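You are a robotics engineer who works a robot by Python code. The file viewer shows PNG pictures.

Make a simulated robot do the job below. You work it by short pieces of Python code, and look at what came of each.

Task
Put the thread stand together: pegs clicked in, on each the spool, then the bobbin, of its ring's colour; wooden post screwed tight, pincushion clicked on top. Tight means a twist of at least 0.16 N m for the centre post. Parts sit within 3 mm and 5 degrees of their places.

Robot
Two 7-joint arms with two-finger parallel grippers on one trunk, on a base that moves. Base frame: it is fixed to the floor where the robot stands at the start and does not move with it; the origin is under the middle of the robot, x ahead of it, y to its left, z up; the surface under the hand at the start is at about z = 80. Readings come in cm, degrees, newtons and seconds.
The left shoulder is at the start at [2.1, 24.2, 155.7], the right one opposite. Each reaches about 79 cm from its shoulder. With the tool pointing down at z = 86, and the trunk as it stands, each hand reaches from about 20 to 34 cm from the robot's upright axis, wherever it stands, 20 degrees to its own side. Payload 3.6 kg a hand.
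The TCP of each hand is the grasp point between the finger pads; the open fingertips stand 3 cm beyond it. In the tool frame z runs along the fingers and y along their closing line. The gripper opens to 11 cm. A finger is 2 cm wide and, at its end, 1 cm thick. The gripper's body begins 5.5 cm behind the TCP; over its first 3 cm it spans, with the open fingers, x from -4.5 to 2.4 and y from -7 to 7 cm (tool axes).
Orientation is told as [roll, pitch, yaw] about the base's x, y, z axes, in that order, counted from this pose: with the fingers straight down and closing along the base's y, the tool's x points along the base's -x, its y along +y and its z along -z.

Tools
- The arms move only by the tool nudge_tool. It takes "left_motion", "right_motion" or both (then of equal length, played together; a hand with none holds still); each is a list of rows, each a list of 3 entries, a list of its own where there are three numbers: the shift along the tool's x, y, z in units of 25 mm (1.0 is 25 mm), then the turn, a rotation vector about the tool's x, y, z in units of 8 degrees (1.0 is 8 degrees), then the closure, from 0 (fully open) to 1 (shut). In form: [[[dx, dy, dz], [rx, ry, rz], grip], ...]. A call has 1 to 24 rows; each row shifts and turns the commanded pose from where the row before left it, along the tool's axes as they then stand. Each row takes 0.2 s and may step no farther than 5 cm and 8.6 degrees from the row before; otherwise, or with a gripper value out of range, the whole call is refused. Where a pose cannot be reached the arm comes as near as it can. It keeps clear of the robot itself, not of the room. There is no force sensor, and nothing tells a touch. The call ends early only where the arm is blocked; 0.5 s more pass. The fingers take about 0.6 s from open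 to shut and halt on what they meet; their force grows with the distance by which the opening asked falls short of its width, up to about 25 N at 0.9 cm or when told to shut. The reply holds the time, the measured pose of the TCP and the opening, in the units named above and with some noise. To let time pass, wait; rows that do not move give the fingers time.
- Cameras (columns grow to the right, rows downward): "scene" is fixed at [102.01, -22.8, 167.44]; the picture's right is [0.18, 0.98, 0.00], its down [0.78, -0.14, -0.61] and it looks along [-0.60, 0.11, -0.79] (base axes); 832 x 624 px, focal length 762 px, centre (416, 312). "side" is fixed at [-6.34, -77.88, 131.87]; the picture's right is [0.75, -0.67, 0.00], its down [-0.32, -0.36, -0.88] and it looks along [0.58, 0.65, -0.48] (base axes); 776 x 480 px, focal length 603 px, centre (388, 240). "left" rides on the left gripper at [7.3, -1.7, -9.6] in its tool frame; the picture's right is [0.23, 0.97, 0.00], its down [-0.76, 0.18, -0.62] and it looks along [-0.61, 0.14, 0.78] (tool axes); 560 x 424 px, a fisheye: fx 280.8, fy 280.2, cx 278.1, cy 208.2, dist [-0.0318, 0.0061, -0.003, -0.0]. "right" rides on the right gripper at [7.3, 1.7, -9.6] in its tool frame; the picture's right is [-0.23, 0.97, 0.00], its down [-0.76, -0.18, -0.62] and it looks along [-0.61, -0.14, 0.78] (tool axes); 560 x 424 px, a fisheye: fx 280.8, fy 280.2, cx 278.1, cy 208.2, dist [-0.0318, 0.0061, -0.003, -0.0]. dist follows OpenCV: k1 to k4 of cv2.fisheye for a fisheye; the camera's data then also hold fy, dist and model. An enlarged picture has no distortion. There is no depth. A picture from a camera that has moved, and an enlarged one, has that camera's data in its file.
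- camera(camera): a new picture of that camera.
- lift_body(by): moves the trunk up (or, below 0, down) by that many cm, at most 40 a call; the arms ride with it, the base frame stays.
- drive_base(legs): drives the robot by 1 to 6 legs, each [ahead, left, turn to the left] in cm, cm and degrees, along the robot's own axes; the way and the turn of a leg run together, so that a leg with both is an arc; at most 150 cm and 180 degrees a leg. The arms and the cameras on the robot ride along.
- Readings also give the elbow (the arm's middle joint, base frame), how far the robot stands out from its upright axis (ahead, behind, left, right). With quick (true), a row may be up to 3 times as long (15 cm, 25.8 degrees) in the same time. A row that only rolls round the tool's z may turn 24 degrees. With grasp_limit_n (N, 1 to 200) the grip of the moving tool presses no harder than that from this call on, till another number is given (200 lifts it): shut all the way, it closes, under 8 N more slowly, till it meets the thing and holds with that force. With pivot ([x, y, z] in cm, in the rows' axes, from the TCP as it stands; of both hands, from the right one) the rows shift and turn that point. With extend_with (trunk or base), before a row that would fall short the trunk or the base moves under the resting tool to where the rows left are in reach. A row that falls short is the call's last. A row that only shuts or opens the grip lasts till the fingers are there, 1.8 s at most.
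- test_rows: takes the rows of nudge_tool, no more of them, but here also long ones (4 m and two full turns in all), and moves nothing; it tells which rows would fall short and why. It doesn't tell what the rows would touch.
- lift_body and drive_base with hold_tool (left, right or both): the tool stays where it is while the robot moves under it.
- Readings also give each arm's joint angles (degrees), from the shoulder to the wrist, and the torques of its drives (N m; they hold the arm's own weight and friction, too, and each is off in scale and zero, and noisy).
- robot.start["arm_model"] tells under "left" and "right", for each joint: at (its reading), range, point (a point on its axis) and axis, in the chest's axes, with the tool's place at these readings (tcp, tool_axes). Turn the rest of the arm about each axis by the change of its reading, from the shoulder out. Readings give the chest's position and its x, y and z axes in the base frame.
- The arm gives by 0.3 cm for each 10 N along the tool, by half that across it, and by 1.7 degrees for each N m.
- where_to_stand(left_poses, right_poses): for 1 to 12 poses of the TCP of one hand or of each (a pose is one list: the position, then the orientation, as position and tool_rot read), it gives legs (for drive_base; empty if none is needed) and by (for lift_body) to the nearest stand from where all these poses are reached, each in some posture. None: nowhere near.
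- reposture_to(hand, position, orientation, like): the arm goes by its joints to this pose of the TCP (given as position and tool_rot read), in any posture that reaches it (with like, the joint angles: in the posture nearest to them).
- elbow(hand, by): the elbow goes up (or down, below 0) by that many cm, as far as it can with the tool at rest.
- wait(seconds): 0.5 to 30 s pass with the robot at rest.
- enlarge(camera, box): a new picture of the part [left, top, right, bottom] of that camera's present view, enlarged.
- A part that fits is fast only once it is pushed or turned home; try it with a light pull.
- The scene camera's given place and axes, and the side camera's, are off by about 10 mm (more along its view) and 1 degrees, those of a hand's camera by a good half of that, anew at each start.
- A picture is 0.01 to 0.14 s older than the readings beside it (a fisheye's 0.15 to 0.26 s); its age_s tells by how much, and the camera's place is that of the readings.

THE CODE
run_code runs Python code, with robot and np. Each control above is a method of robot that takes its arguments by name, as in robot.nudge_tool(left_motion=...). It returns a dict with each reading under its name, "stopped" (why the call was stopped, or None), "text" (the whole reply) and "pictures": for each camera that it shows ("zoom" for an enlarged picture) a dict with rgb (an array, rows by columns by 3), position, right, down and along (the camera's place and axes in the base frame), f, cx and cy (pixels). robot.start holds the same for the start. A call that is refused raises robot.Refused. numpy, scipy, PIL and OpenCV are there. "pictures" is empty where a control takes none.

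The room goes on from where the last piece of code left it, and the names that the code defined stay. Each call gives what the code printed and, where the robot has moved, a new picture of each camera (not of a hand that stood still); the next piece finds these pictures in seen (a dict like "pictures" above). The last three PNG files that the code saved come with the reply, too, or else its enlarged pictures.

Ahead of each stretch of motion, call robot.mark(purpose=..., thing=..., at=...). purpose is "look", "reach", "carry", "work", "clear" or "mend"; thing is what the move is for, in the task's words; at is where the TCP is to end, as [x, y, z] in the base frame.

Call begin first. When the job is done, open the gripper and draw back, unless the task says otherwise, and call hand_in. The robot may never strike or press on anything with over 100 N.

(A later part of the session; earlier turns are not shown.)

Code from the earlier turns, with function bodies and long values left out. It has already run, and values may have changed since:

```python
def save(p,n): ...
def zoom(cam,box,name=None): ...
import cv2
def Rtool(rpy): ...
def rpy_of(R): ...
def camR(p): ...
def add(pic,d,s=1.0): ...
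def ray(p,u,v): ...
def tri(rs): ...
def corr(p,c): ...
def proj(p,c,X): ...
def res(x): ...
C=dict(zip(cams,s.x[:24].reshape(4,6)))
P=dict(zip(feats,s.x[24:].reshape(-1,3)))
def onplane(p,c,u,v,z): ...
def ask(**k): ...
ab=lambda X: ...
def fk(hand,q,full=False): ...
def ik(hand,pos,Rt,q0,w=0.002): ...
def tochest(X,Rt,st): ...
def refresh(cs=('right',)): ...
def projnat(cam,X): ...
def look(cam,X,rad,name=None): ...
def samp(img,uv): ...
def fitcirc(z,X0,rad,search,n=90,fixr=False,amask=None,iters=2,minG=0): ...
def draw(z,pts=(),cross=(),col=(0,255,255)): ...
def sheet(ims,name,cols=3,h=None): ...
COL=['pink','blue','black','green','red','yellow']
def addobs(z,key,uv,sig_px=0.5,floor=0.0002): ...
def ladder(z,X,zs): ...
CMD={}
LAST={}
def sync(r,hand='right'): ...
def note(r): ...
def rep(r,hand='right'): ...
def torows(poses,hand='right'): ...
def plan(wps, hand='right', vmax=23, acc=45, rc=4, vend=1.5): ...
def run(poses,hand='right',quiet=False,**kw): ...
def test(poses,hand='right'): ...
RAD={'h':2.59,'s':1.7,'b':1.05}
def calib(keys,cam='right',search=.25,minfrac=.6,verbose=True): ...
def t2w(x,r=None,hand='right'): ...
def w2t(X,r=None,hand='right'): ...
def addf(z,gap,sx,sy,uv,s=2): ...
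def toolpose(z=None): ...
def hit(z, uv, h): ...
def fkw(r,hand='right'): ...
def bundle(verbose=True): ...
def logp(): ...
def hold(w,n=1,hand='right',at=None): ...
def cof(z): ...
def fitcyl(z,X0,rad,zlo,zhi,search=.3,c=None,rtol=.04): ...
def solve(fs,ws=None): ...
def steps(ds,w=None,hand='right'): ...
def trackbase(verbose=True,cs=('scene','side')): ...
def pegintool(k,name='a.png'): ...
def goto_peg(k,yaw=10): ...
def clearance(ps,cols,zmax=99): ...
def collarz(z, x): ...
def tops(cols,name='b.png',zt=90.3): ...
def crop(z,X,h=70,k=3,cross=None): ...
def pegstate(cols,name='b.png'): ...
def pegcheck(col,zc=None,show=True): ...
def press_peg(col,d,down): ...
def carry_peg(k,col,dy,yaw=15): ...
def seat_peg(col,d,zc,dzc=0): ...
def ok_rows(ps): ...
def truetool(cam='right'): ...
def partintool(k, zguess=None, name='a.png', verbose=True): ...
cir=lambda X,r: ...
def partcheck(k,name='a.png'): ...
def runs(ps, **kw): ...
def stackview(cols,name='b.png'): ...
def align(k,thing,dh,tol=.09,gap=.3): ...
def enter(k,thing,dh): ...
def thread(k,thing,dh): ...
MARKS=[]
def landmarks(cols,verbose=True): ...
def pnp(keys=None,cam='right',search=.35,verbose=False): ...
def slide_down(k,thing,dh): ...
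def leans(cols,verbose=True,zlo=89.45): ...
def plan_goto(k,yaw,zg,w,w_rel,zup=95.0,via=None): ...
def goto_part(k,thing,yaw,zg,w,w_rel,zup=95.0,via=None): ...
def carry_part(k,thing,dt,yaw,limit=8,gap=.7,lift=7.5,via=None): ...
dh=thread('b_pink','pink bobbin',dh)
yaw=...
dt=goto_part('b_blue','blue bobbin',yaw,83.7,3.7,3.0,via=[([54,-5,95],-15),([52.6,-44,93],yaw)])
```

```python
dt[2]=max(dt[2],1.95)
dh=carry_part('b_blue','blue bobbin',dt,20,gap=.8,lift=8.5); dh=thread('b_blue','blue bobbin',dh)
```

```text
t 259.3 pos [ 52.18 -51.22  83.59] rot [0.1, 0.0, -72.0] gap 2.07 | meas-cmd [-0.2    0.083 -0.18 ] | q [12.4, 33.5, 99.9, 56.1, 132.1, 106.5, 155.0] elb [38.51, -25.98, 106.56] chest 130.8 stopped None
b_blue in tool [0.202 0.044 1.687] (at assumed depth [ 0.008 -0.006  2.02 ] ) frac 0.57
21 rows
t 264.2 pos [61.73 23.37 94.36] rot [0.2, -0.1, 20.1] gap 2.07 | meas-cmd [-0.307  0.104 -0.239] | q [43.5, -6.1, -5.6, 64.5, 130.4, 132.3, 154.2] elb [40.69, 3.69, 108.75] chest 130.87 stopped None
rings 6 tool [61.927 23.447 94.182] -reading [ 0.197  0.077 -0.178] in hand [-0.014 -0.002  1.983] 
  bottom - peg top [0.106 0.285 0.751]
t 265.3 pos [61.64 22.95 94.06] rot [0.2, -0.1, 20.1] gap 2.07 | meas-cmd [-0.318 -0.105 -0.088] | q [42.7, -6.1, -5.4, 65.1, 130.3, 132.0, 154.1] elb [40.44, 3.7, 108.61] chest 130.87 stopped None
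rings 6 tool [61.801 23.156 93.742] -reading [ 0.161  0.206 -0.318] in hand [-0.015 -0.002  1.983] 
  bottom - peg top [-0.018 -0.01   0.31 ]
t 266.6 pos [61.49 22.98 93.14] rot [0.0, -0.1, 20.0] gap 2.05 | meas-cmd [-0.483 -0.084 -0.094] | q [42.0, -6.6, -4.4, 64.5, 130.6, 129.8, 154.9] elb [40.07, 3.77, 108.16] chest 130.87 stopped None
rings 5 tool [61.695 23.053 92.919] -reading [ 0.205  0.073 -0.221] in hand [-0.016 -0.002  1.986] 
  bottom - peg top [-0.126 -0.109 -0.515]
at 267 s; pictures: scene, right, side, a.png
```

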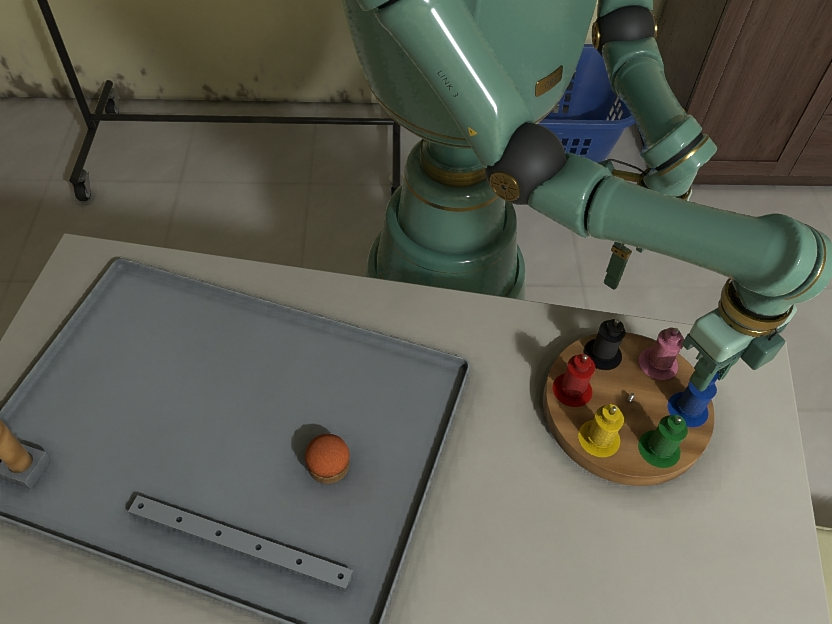

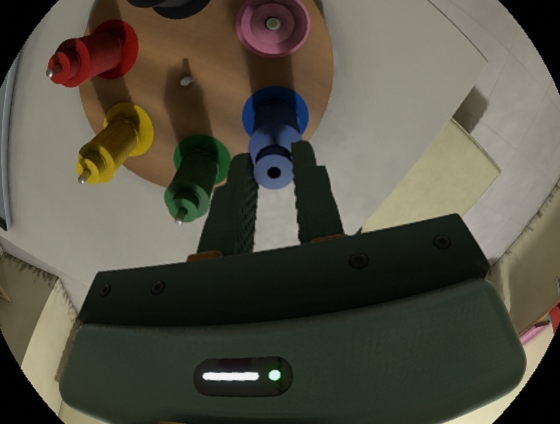

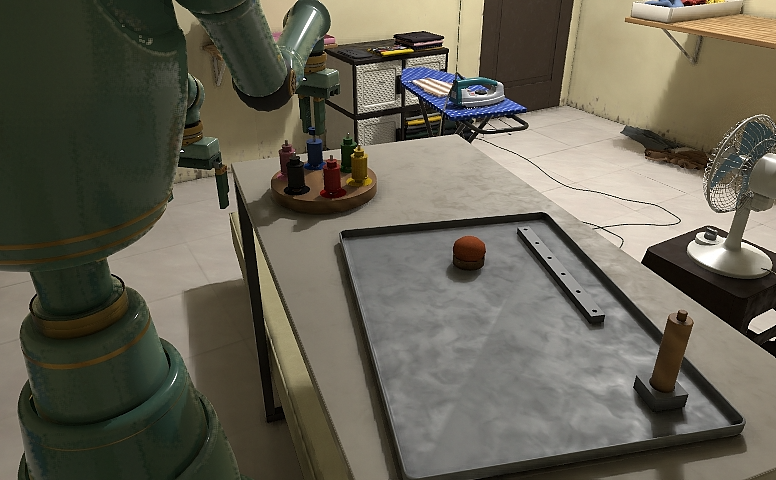

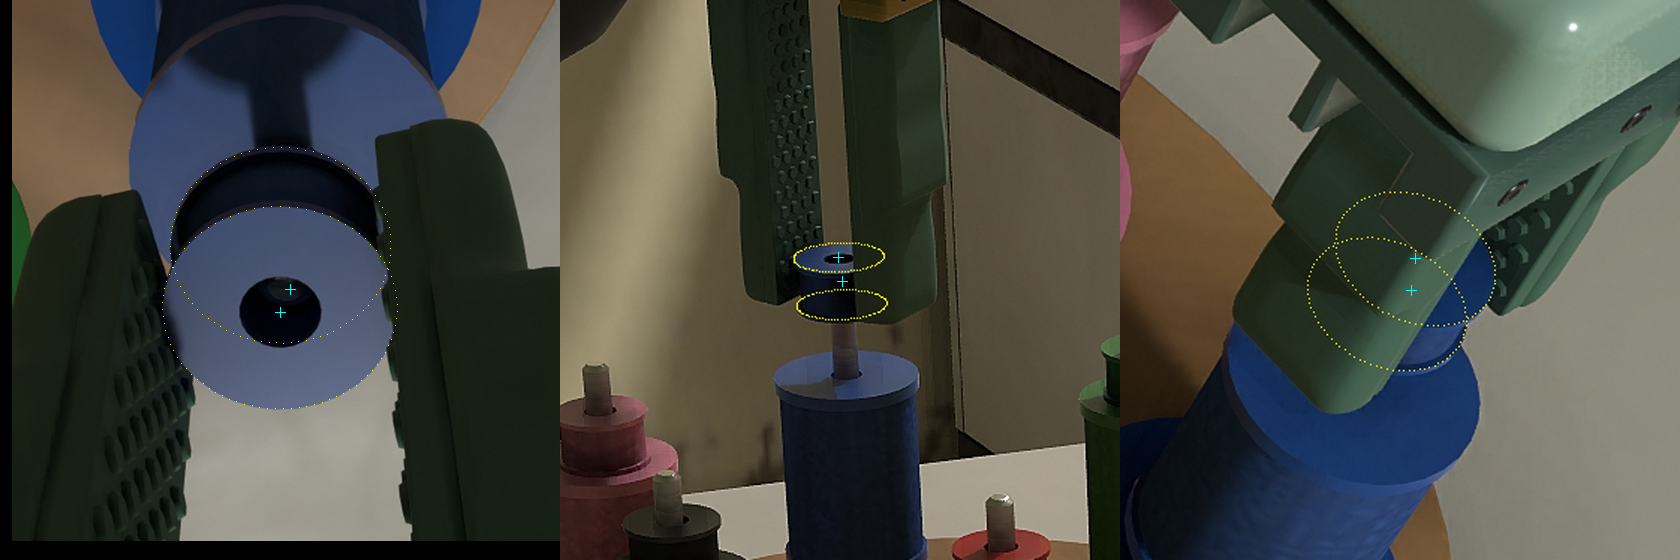

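```python
slide_down('b_blue','blue bobbin',dh)
refresh(['side','scene']); X=P['post']
zd=look('side',X-[0,0,6],8); zs_=look('scene',X-[0,0,10],3)
fd=[fitcyl(zd,X,1.4,a,b,search=.4,rtol=.25) for a,b in((83.5,85.5),(88,90.5))]; fsn=fitcyl(zs_,X,1.4,83,85.0,search=.4,rtol=.25)
for f in fd+[fsn]: print({k:v for k,v in f.items() if k!='pts'})
xy=solve([fd[0],fsn])[0]; print(xy); rp=fd[0]['r']
zt=look('side',X-[0,0,.5],2)
im1=draw(zd,np.vstack([proj(zd,C['side'],cir(np.array([*xy,h]),rp)) for h in(80.2,82.2,91.5)]),[proj(zd,C['side'],[*xy,92.6])])
im2=draw(zt,np.vstack([proj(zt,C['side'],cir(np.array([*xy,91.5]),rp)),proj(zt,C['side'],cir(np.array([*xy,92.6]),.5))]))
zp=look('scene',[59.3,-21.3,82],3.5); zq=look('side',[59.3,-21.3,82],3.5)
sheet([im1,im2,zp['rgb'],zq['rgb']],'a.png',2)
```

```text
t 267.5 pos [61.64 22.98 91.31] rot [0.0, -0.2, 20.0] gap 2.06 | meas-cmd [-0.355 -0.112 -0.169] | q [41.9, -7.9, -1.7, 61.0, 131.7, 123.8, 157.1] elb [39.85, 4.29, 108.38] chest 130.88 stopped None
{'n': array([-0.305,  0.952]), 'b': np.float64(-72.67224770019209), 'off': np.float64(-0.042499999999999705), 'r': np.float64(1.300345298837101), 'score': np.float64(40.981905910633884)}
{'n': array([-0.305,  0.952]), 'b': np.float64(-72.66474770019208), 'off': np.float64(-0.0349999999999997), 'r': np.float64(1.300345298837101), 'score': np.float64(44.66606346356396)}
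{'n': array([ 0.594, -0.804]), 'b': np.float64(79.32773823666136), 'off': np.float64(0.02000000000000035), 'r': np.float64(1.3003789589436792), 'score': np.float64(16.61161209649839)}
[ 53.349 -59.217]
at 268 s; pictures: scene, right, side, a.png
```

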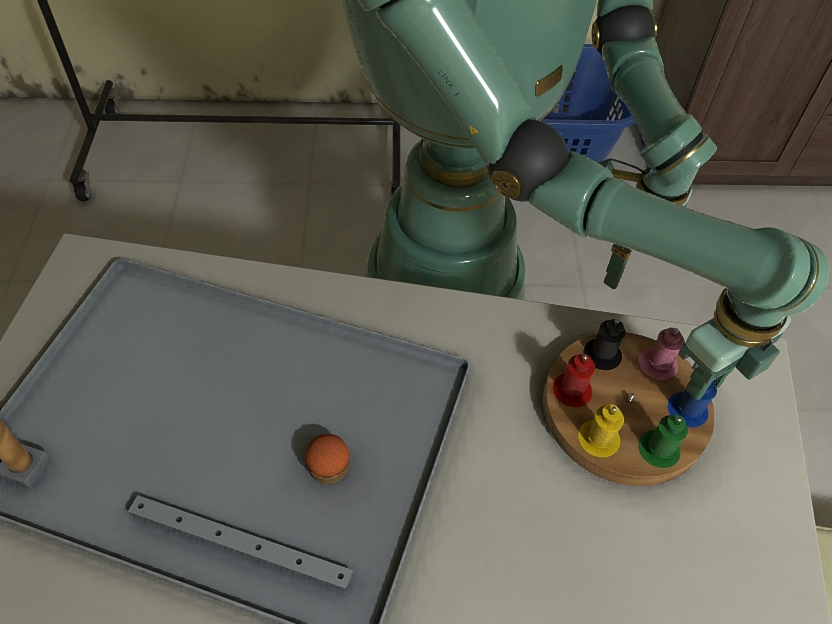

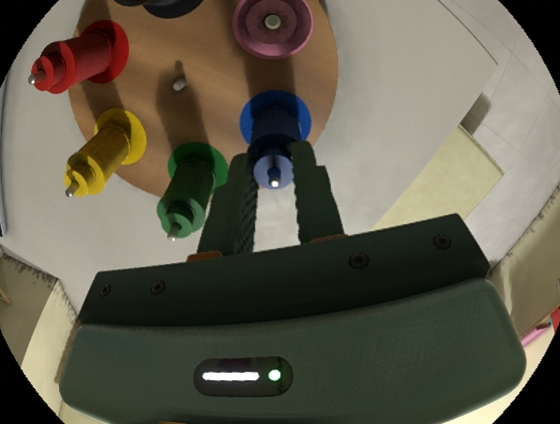

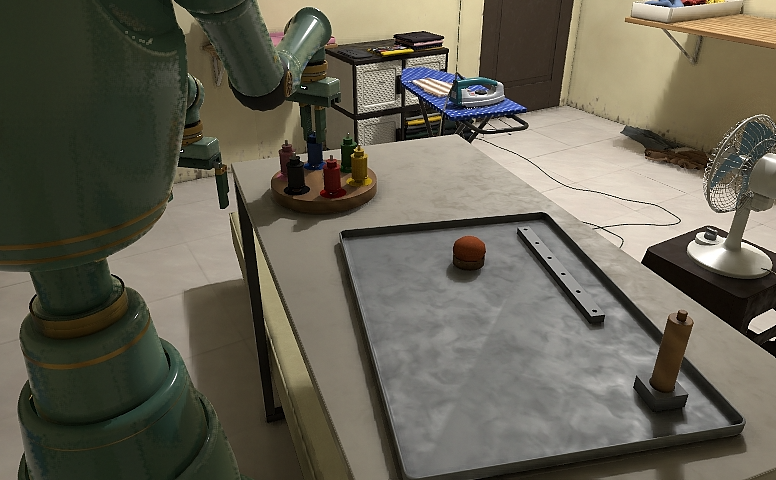

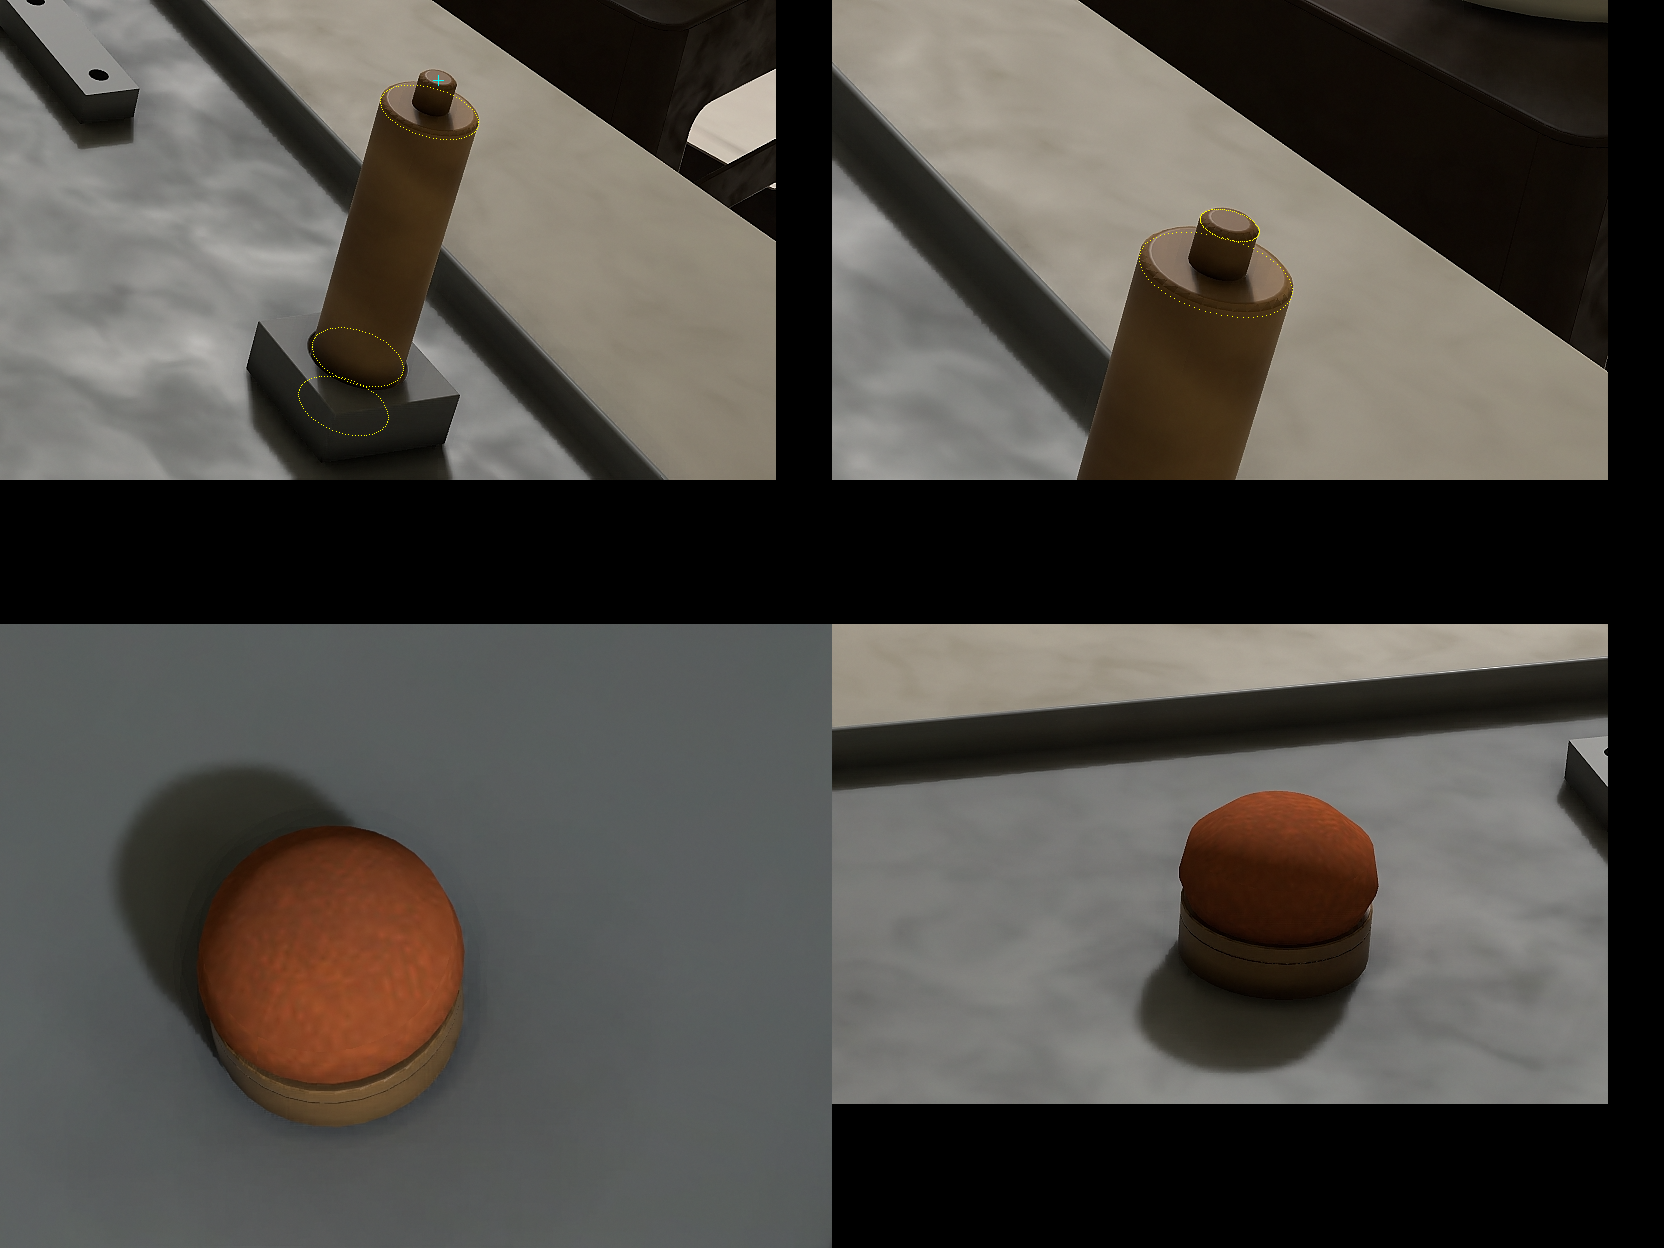

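```python
P['post']=np.array([53.35,-59.22,92.7]); P['pin']=np.array([59.3,-21.3,84.])
def plan_post(yaw,zg=90.95):
    p0=CMD['right'][0].copy(); tgt=np.array([P['post'][0]+.05,P['post'][1],zg])
    st=steps([[0,0,0],[0,0,.3]],w=3.0); sv=list(CMD['right']); CMD['right']=list(st[-1])
    ps=plan([([p0[0],p0[1],95.5],None,3.0),([57.5,-18,97.5],(20+yaw)/2,3.6),([tgt[0],tgt[1],98],yaw,4.4),(tgt,yaw,4.4)],rc=[2,14,2.0],vmax=24); good=ok_rows(ps); CMD['right']=sv; print(len(ps),good)
    return st,ps,good,tgt
st,ps,good,tgt=plan_post(160)
for p,R,w in ps[-6:]: print(p,rpy_of(R))
st_=[8.0,0,0,0]
```

```text
23 True
[ 54.202 -51.155  97.902] [  0.      0.    146.303]
[ 53.742 -55.779  97.958] [  0.      0.    154.156]
[ 53.425 -58.964  97.172] [  0.   0. 160.]
[ 53.4   -59.22   93.946] [  0.   0. 160.]
[ 53.4   -59.22   91.861] [  0.   0. 160.]
[ 53.4  -59.22  90.95] [  0.   0. 160.]
at 268 s; pictures: scene, side
```

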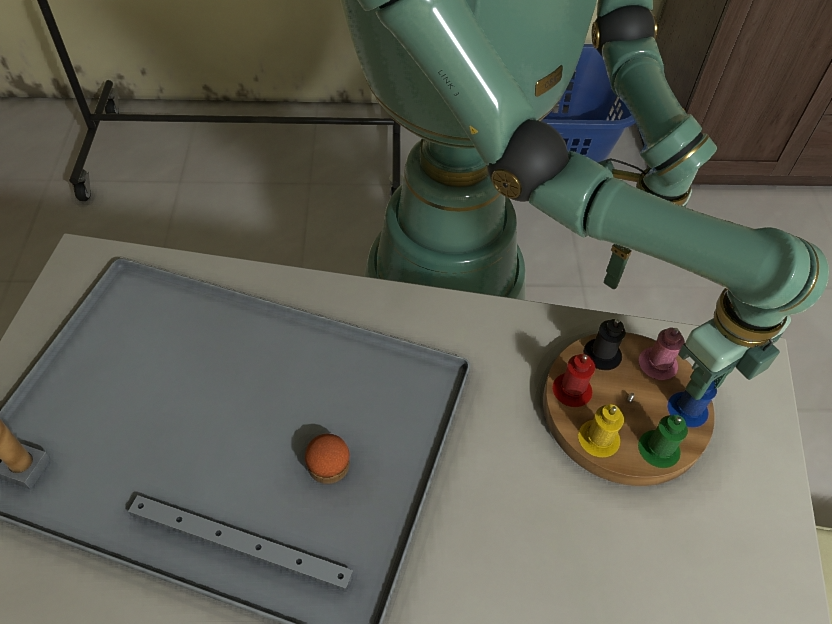

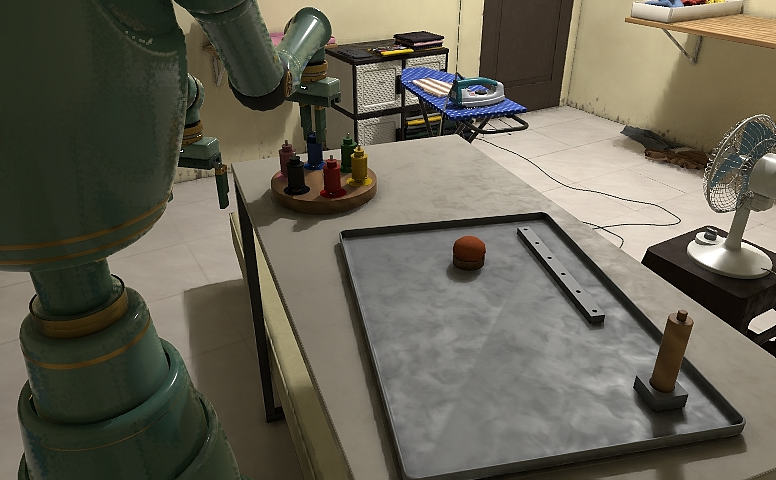

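```python
p0=CMD['right'][0].copy(); tgt=np.array([P['post'][0]+.05,P['post'][1],96.6])
robot.mark(purpose='clear',thing='blue bobbin',at=[p0[0],p0[1],95.5]); run(steps([[0,0,0],[0,0,.3]],w=3.0),quiet=True,grasp_limit_n=200)
ps=plan([([p0[0],p0[1],95.5],None,3.0),([57.5,-18,97.5],90,3.6),([tgt[0],tgt[1],98],160,4.4),(tgt,160,4.4)],rc=[2,14,1.2],vmax=24); print(len(ps)); assert ok_rows(ps)
robot.mark(purpose='reach',thing='wooden post',at=[tgt[0],tgt[1],90.95]); runs(ps); refresh(['right','side','scene'])
def postintool(zsh,name='a.png'):
    # post axis in the tool frame: the shoulder's rim (radius 1.3) and the shank's outline
    p,R=toolpose(); X0=p+R@[0,0,zsh+.1]; z=look('right',X0+[0,0,-1],2.6); best=None
    for off in ([0,0],[.25,0],[-.25,0],[0,.25],[0,-.25]):
        try: f=fitcirc(z,X0+[*off,0],1.3,.25,iters=3)
        except Exception: f=None
        if f and (best is None or f['frac']>best['frac']): best=f
    f=best; o,_=corr(z,C['right']); X=o+(f['X']-o)*1.3/f['r']
    g=fitcyl(z,f['X'],1.3,f['X'][2]-3.5,f['X'][2]-1.5,search=.3,c=C['right'],rtol=.08)
    print('rim at assumed depth',(f['X']-p)@R,'r',round(f['r'],3),'frac',round(f['frac'],2),'| by size',(X-p)@R,'| shank off',round(g['off'],3),'r',round(g['r'],3),'score',round(g['score']))
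    if name: save(draw(z,list(f['pts'])+g['pts'],[f['uv']]),name)
    return (f['X']-p)@R,(X-p)@R
a_,b_=postintool(LAST['right_position'][2]-.22-91.65); trackbase(); stackview(['blue'])
```

```text
22
t 273.7 pos [ 53.23 -59.34  96.44] rot [0.2, 0.0, 159.8] gap 4.36 | meas-cmd [-0.17 -0.12 -0.16] | q [-2.4, 52.0, 95.6, 46.6, 139.1, 122.3, -80.6] elb [38.05, -34.38, 113.92] chest 130.83 stopped None
rim at assumed depth [-0.018 -0.21   4.659] r 1.298 frac 0.79 | by size [-0.03  -0.214  4.685] | shank off -0.005 r 1.315 score 27
base shift [ 0.13  -0.078  1.079] n 10 maxres 0.016
at 274 s; pictures: scene, right, side, a.png, b.png
```

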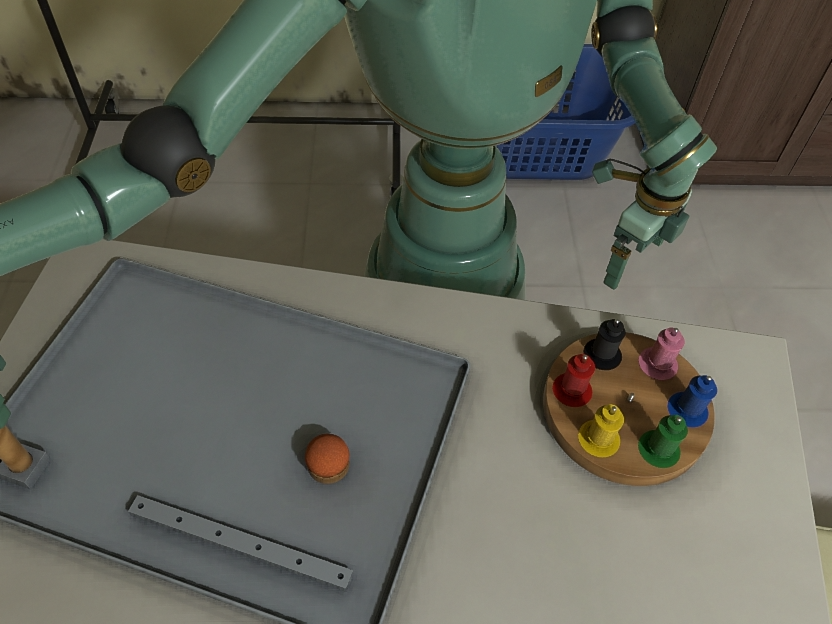

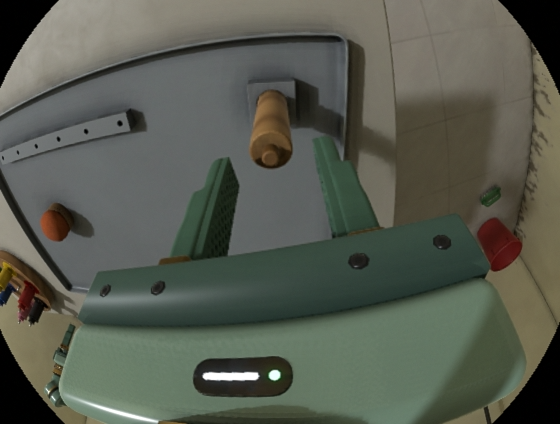

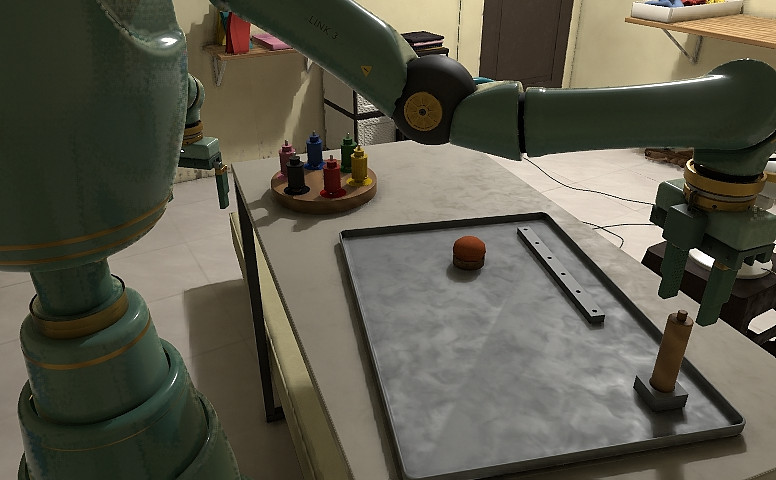

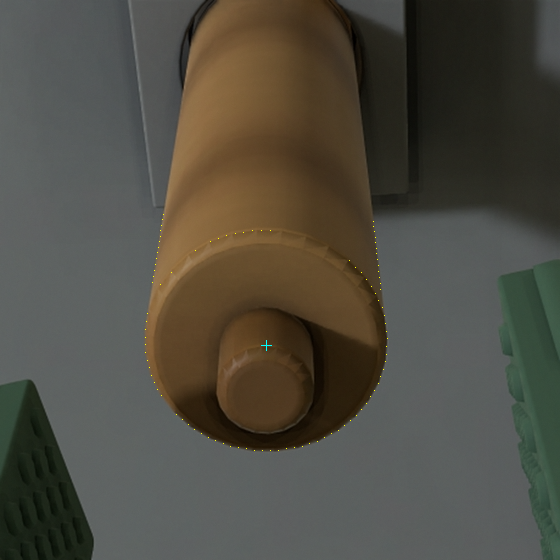

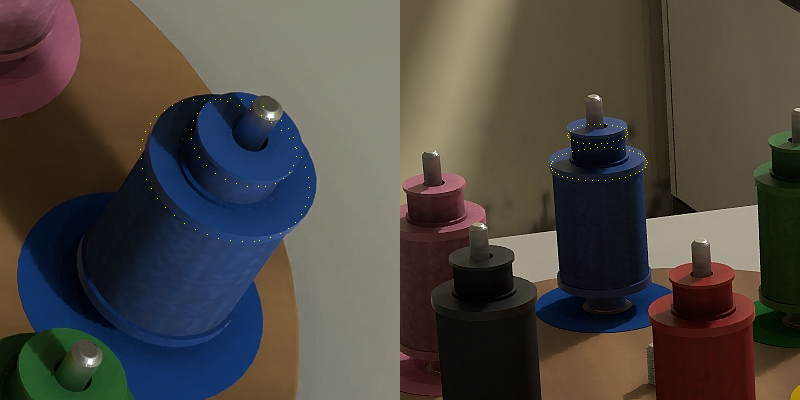

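```python
RAD['u']=1.05
def tri_circle(X0,rad,search=.15,minf=(.4,.3)):
    rs=[]
    for cam in('scene','side'):
        z=look(cam,X0,2); best=None
        for off in ([0,0],[.12,0],[-.12,0],[0,.12],[0,-.12]):
            try: f=fitcirc(z,X0+[*off,0],rad,search,iters=3,fixr=True)
            except Exception: f=None
            if f and (best is None or f['frac']>best['frac']): best=f
        rs.append((z,best))
    rr=[]
    for z,f in rs: o,_=corr(z,C[z['cam']]); d=f['X']-o; rr.append((o,d/np.linalg.norm(d)))
    return tri(rr),[round(f['frac'],2) for z,f in rs],rs
def survey(name='b.png'):
    ims=[]
    for c in COL:
        H=P['h_'+c]; U_,fu,rs=tri_circle(H+[0,0,6.68],1.05); T_,ft,rt=tri_circle(H+[0,0,5.5],1.7)
        print(c,'bobbin top',U_-H,fu,'spool top',T_-H,ft); P['u_'+c]=U_; P['t_'+c]=T_
        for (z,f),(z2,f2) in zip(rs,rt):
            z=dict(z); z['rgb']=draw(z,np.vstack([proj(z,cof(z),cir(U_,1.05)[::2]),proj(z,cof(z),cir(T_,1.7)[::2])])); ims.append(crop(z,H+[0,0,6],130,1,[]))
    sheet(ims,name,6)
survey(); leans(COL); MARKS[:]=['u_'+c for c in COL]
R=CMD['right'][1]; tgt=CMD['right'][0]+R@[a_[0],a_[1]*.9,0]*[1,1,0]; tgt[2]=91.1
ps=plan([(tgt+[0,0,3.5],),(tgt,None,3.8)],vmax=12,rc=1.5); assert ok_rows(ps)
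runs(ps); refresh(['right','side']); a_,b_=postintool(LAST['right_position'][2]-.22-91.65)
```

```text
pink bobbin top [-0.053  0.02   6.691] [np.float64(0.6), np.float64(0.59)] spool top [-0.049  0.147  5.501] [np.float64(0.6), np.float64(0.44)]
blue bobbin top [0.097 0.078 6.696] [np.float64(0.58), np.float64(0.63)] spool top [0.056 0.164 5.483] [np.float64(0.64), np.float64(0.46)]
black bobbin top [0.138 0.095 6.722] [np.float64(0.53), np.float64(0.54)] spool top [ 0.06  -0.011  5.523] [np.float64(0.72), np.float64(0.48)]
green bobbin top [-0.006  0.127  6.705] [np.float64(0.81), np.float64(0.69)] spool top [0.071 0.064 5.515] [np.float64(0.64), np.float64(0.43)]
red bobbin top [-0.04   0.002  6.75 ] [np.float64(0.63), np.float64(0.66)] spool top [-0.063  0.07   5.549] [np.float64(0.8), np.float64(0.61)]
yellow bobbin top [ 0.07  -0.073  6.744] [np.float64(0.71), np.float64(0.57)] spool top [ 0.152 -0.042  5.513] [np.float64(0.66), np.float64(0.57)]
pink [-0.045  0.103] updated [37, 20]
blue [0.05  0.142] updated [9, 11]
black [0.081 0.088] updated [13, 13]
green [0.043 0.083] updated [10, 14]
red [0.004 0.043] updated [42, 14]
yellow [ 0.141 -0.023] updated [52, 23]
t 275.6 pos [ 53.3  -59.22  91.03] rot [0.0, -0.2, 159.9] gap 3.78 | meas-cmd [-0.148 -0.184 -0.07 ] | q [1.7, 53.0, 99.6, 34.8, 140.4, 106.1, -74.3] elb [39.11, -34.04, 114.22] chest 130.83 stopped None
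rim at assumed depth [-0.032  0.116 -0.74 ] r 1.286 frac 0.7 | by size [-0.114  0.096 -0.632] | shank off -0.005 r 1.31 score 47
at 276 s; pictures: scene, right, side, b.png, a.png
```

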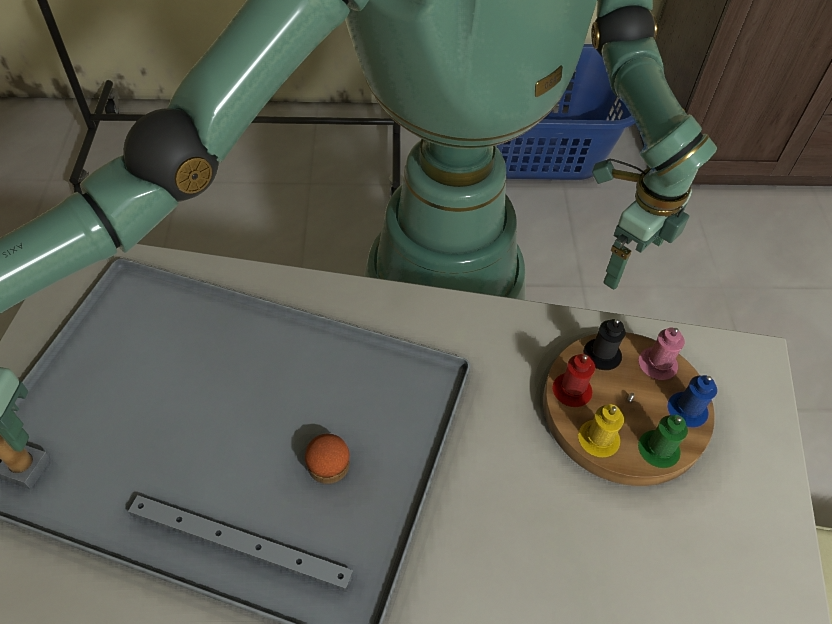

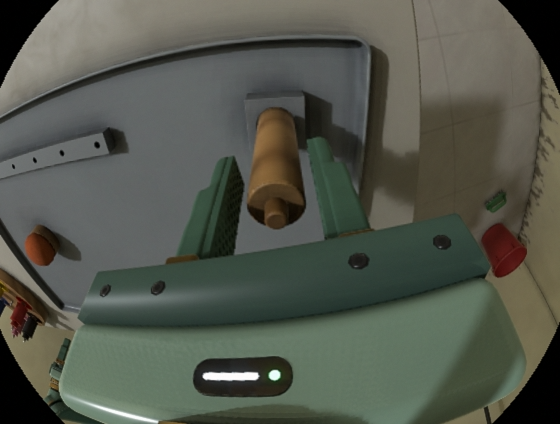

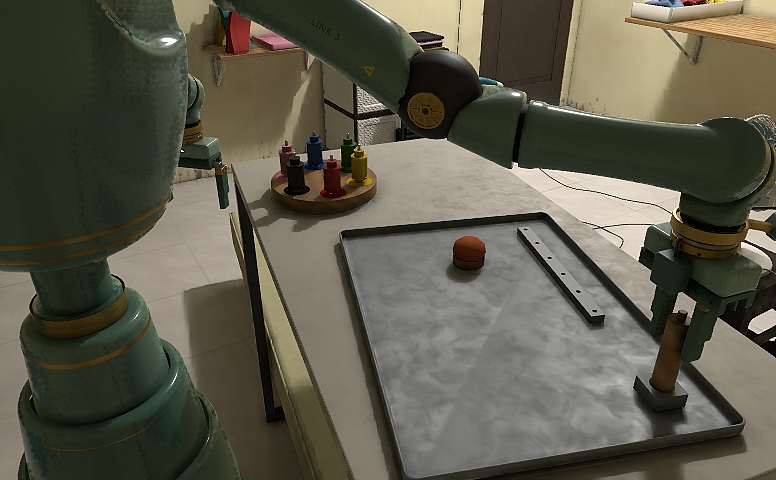

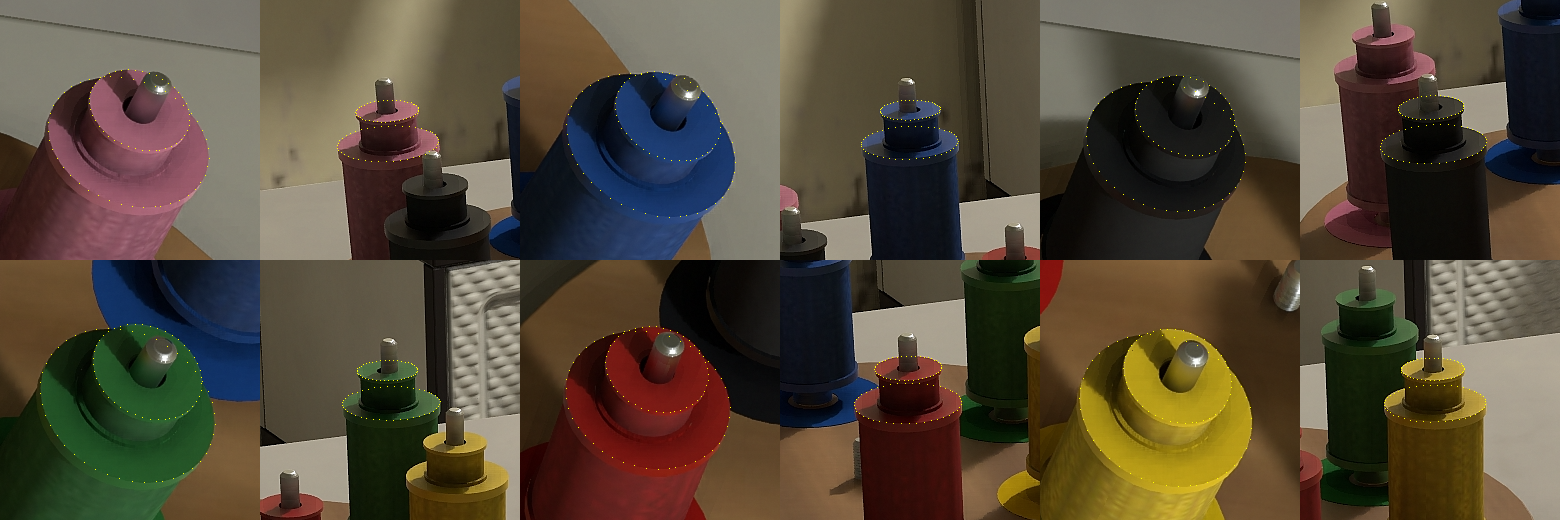

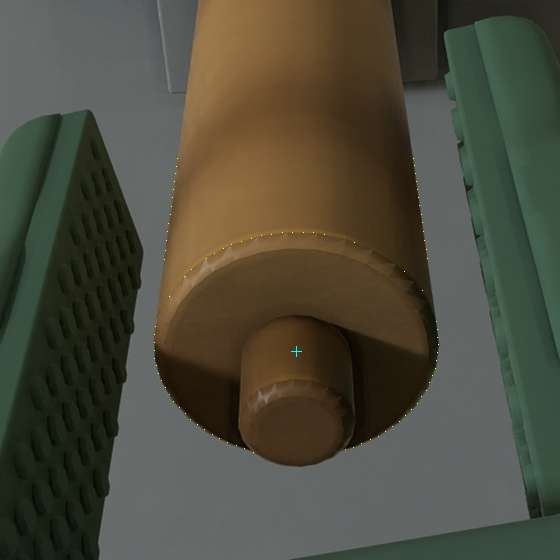

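```python
R=CMD['right'][1]; dd=R@[-.03,.06,0]*[1,1,0]
robot.mark(purpose='reach',thing='wooden post',at=list(CMD['right'][0]+dd))
ps=steps([dd],w=3.3); r=run(ps+hold(0,1,at=ps[-1]),grasp_limit_n=18); assert 2.2<r['right_finger_gap']<2.7
SC=np.mean([P['h_'+c] for c in COL],0); print('centre',SC,P['screw'])
p0=CMD['right'][0].copy(); tgt=np.array([SC[0]+.03,SC[1],101.0])
ps=plan([([p0[0],p0[1],96.5],),([57,-18,102.6],245),([tgt[0],tgt[1],102.6],325),(tgt,325)],rc=[2.5,14,1.2],vmax=24); print(len(ps)); assert ok_rows(ps)
robot.mark(purpose='carry',thing='wooden post',at=[tgt[0],tgt[1],95.8]); r=runs(ps); print(r['text'])
refresh(['right','side','scene']); a_,b_=postintool(-.8,name=None)
zd=look('side',SC+[0,0,8],4); zs_=look('scene',SC+[0,0,8],5)
sheet([draw(z,np.vstack([proj(z,cof(z),cir(SC+[0,0,h],1.3)) for h in(7.5,)]),[proj(z,cof(z),SC),proj(z,cof(z),SC+[0,0,1.4])]) for z in(zd,zs_)],'a.png',2)
```

```text
t 277.0 pos [ 53.21 -59.12  90.99] rot [-0.1, -0.1, 159.9] gap 2.52 | meas-cmd [-0.189 -0.038 -0.11 ] | q [1.5, 53.2, 100.0, 34.4, 140.5, 105.9, -74.3] elb [38.66, -34.52, 114.21] chest 130.84 stopped None
centre [58.977 16.234 82.499] [58.958 16.211 83.858]
25
t 282.3 pos [ 58.77  16.14 101.86] rot [-0.2, -0.2, -35.2] gap 2.52 | meas-cmd [-0.234 -0.036 -0.008] | q [46.3, 25.1, -36.2, 94.2, 161.6, 152.7, -135.7] elb [48.92, -9.19, 111.19] chest 130.88 stopped None
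t 282.8 pos [ 58.65  16.26 100.92] rot [-0.3, -0.2, -35.2] gap 2.52 | meas-cmd [-0.357  0.026 -0.08 ] | q [45.1, 24.2, -35.6, 93.5, 161.2, 151.1, -135.3] elb [48.24, -9.01, 110.63] chest 130.88 stopped None
time: 283.3
left_position: [35.32, 26.41, 83.75]
left_tool_rot: [0.0, 0.0, 34.8]
left_finger_gap: 11.0
left_joint angles: [17.1, -2.9, -42.8, 87.5, 50.2, -123.5, 86.5]
left_joint torques: [8.87, -4.58, 0.2, 5.85, -0.04, -0.02, 0.06]
left_elbow: [6.66, 30.43, 101.17]
right_position: [58.66, 16.23, 100.93]
right_tool_rot: [-0.3, -0.2, -35.3]
right_finger_gap: 2.52
right_joint angles: [45.1, 24.2, -35.6, 93.5, 161.2, 151.1, -135.3]
right_joint torques: [16.47, 2.44, 4.91, 3.72, 0.03, 0.01, -0.08]
right_elbow: [48.24, -9.01, 110.63]
trunk travel left (down, up): [-42.1, 34.2]
robot x, y, heading: [7.52, 5.57, 34.9]
stands out: [54.3, 32.0, 30.4, 43.0]
chest position: [9.13, 7.0, 130.88]
chest axes: [[0.8194, 0.5699, -0.0615], [-0.571, 0.8209, 0.0001], [0.0506, 0.035, 0.9981]]
rim at assumed depth [-0.052 -0.003 -0.7  ] r 1.286 frac 0.61 | by size [-0.131 -0.023 -0.595] | shank off -0.035 r 1.28 score 17
at 283 s; pictures: scene, right, side, a.png
```

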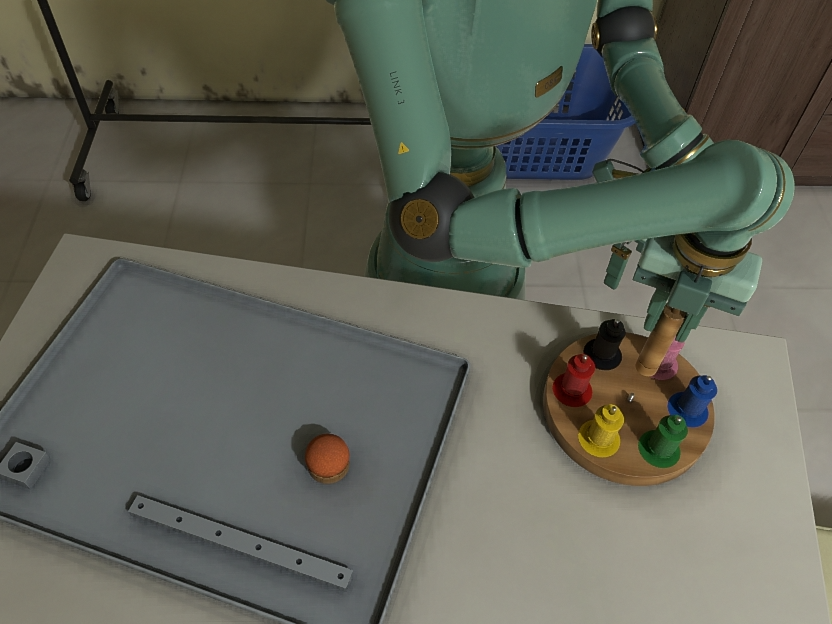

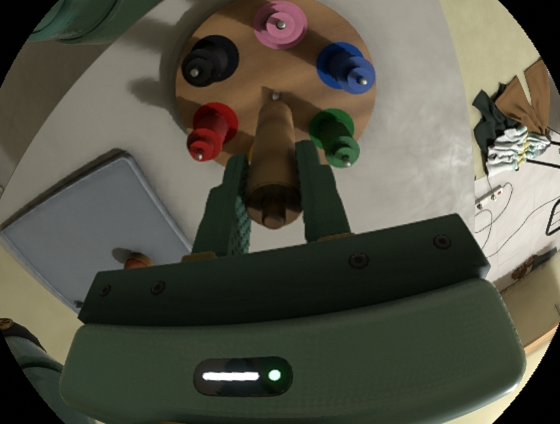

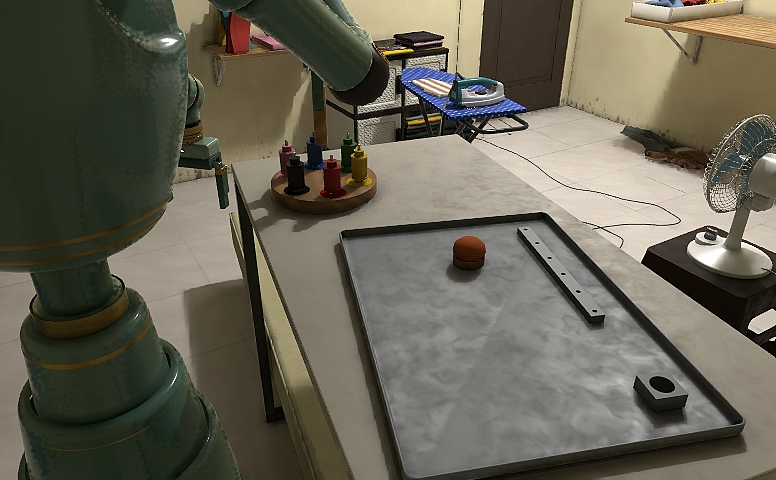

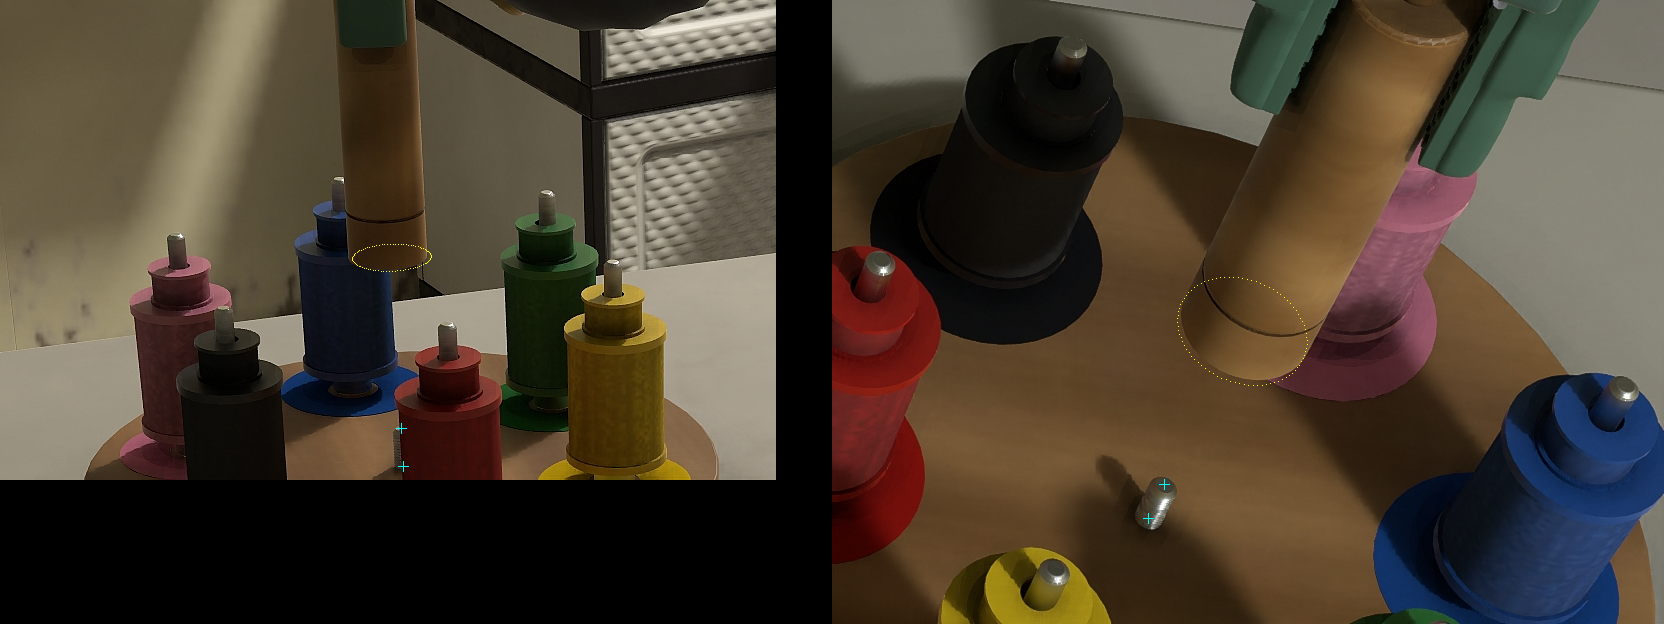

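```python
def postcheck(zb_guess,name='a.png',verbose=True):
    refresh(['right','side','scene']); obs=pnp(); p,R=truetool()
    zd=look('side',SC+[0,0,zb_guess+4],4); zs_=look('scene',SC+[0,0,zb_guess+2],3); zr=look('right',p+[0,0,-6],3); z0=SC[2]+zb_guess
    lo_s=fitcyl(zs_,SC,1.3,z0+.3,z0+1.5,search=.4,rtol=.015); hi_s=fitcyl(zs_,SC,1.3,z0+4.5,z0+6.5,search=.4,rtol=.015)
    zl=max(z0+.3,SC[2]+4.9); lo_d=fitcyl(zd,SC,1.3,zl,zl+1.0,search=.4,rtol=.015); hi_d=fitcyl(zd,SC,1.3,z0+6,z0+7.3,search=.4,rtol=.015)
    lo_r=fitcyl(zr,SC,1.3,z0+.3,z0+2.5,search=.4,rtol=.015)
    x,e=solve([lo_s,lo_d,lo_r]); xh=solve([hi_s,hi_d])[0]
    f=fitcirc(zs_,np.array([*x,z0+.1]),1.3,.3,fixr=True,iters=3,amask=lambda a:np.cos(a-np.radians(-42))>.2)
    o,_=corr(zs_,C['scene']); v=(o-SC)[:2]; v/=np.linalg.norm(v); zb=None
    if f: zb=z0+.1-((f['X'][:2]-x)@v)*(o[2]-z0)/np.linalg.norm((o-SC)[:2])-.1-SC[2]
    if verbose: print('marks',len(obs),'tool-centre',p-SC,rpy_of(R),'\n foot-centre',x-SC[:2],'res',e,'upper',xh-SC[:2],'foot height',zb,'scores',[round(g['score']) for g in(lo_s,lo_d,lo_r,hi_s,hi_d)])
    ims=[]
    for z,pts,h in((zr,lo_r['pts'],280),(zd,lo_d['pts']+hi_d['pts'],200),(zs_,lo_s['pts']+hi_s['pts']+(list(f['pts']) if f else []),200)):
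        z2=dict(z); z2['rgb']=draw(z,pts); im=crop(z2,SC+[0,0,zb_guess+(4 if z is not zs_ else 2.5)],h,1,[SC,SC+[0,0,1.4]]); ims.append(cv2.resize(im,(560,560),interpolation=cv2.INTER_CUBIC))
    sheet(ims,name,3)
    return x-SC[:2],zb,p
d,zb,p=postcheck(7.5,name='b.png')
tgt=CMD['right'][0]+[-d[0],-d[1],-(7.5-2.25)]
ps=plan([(tgt,340)],vmax=10); assert ok_rows(ps)
robot.mark(purpose='carry',thing='wooden post',at=list(tgt)); r=runs(ps); d,zb,p=postcheck(2.25)
```

```text
marks 10 tool-centre [-0.12   0.184 18.273] [ -0.257  -0.12  -35.319] 
 foot-centre [-0.086  0.111] res [-0.007 -0.001 -0.008] upper [-0.068  0.104] foot height 7.424942527612373 scores [28, 22, 42, 20, 10]
t 285.2 pos [58.88 15.95 95.68] rot [-0.1, 0.0, -20.0] gap 2.52 | meas-cmd [-0.213 -0.174 -0.07 ] | q [37.7, 19.9, -30.4, 89.3, 159.3, 141.0, -150.0] elb [45.31, -8.57, 107.62] chest 130.87 stopped None
marks 10 tool-centre [-0.041 -0.126 12.858] [  0.009  -0.052 -19.892] 
 foot-centre [ 0.028 -0.146] res [ 0.008 -0.001  0.008] upper [ 0.025 -0.122] foot height 1.992070716312739 scores [12, 28, 31, 21, 10]
at 285 s; pictures: scene, right, side, b.png, a.png
```

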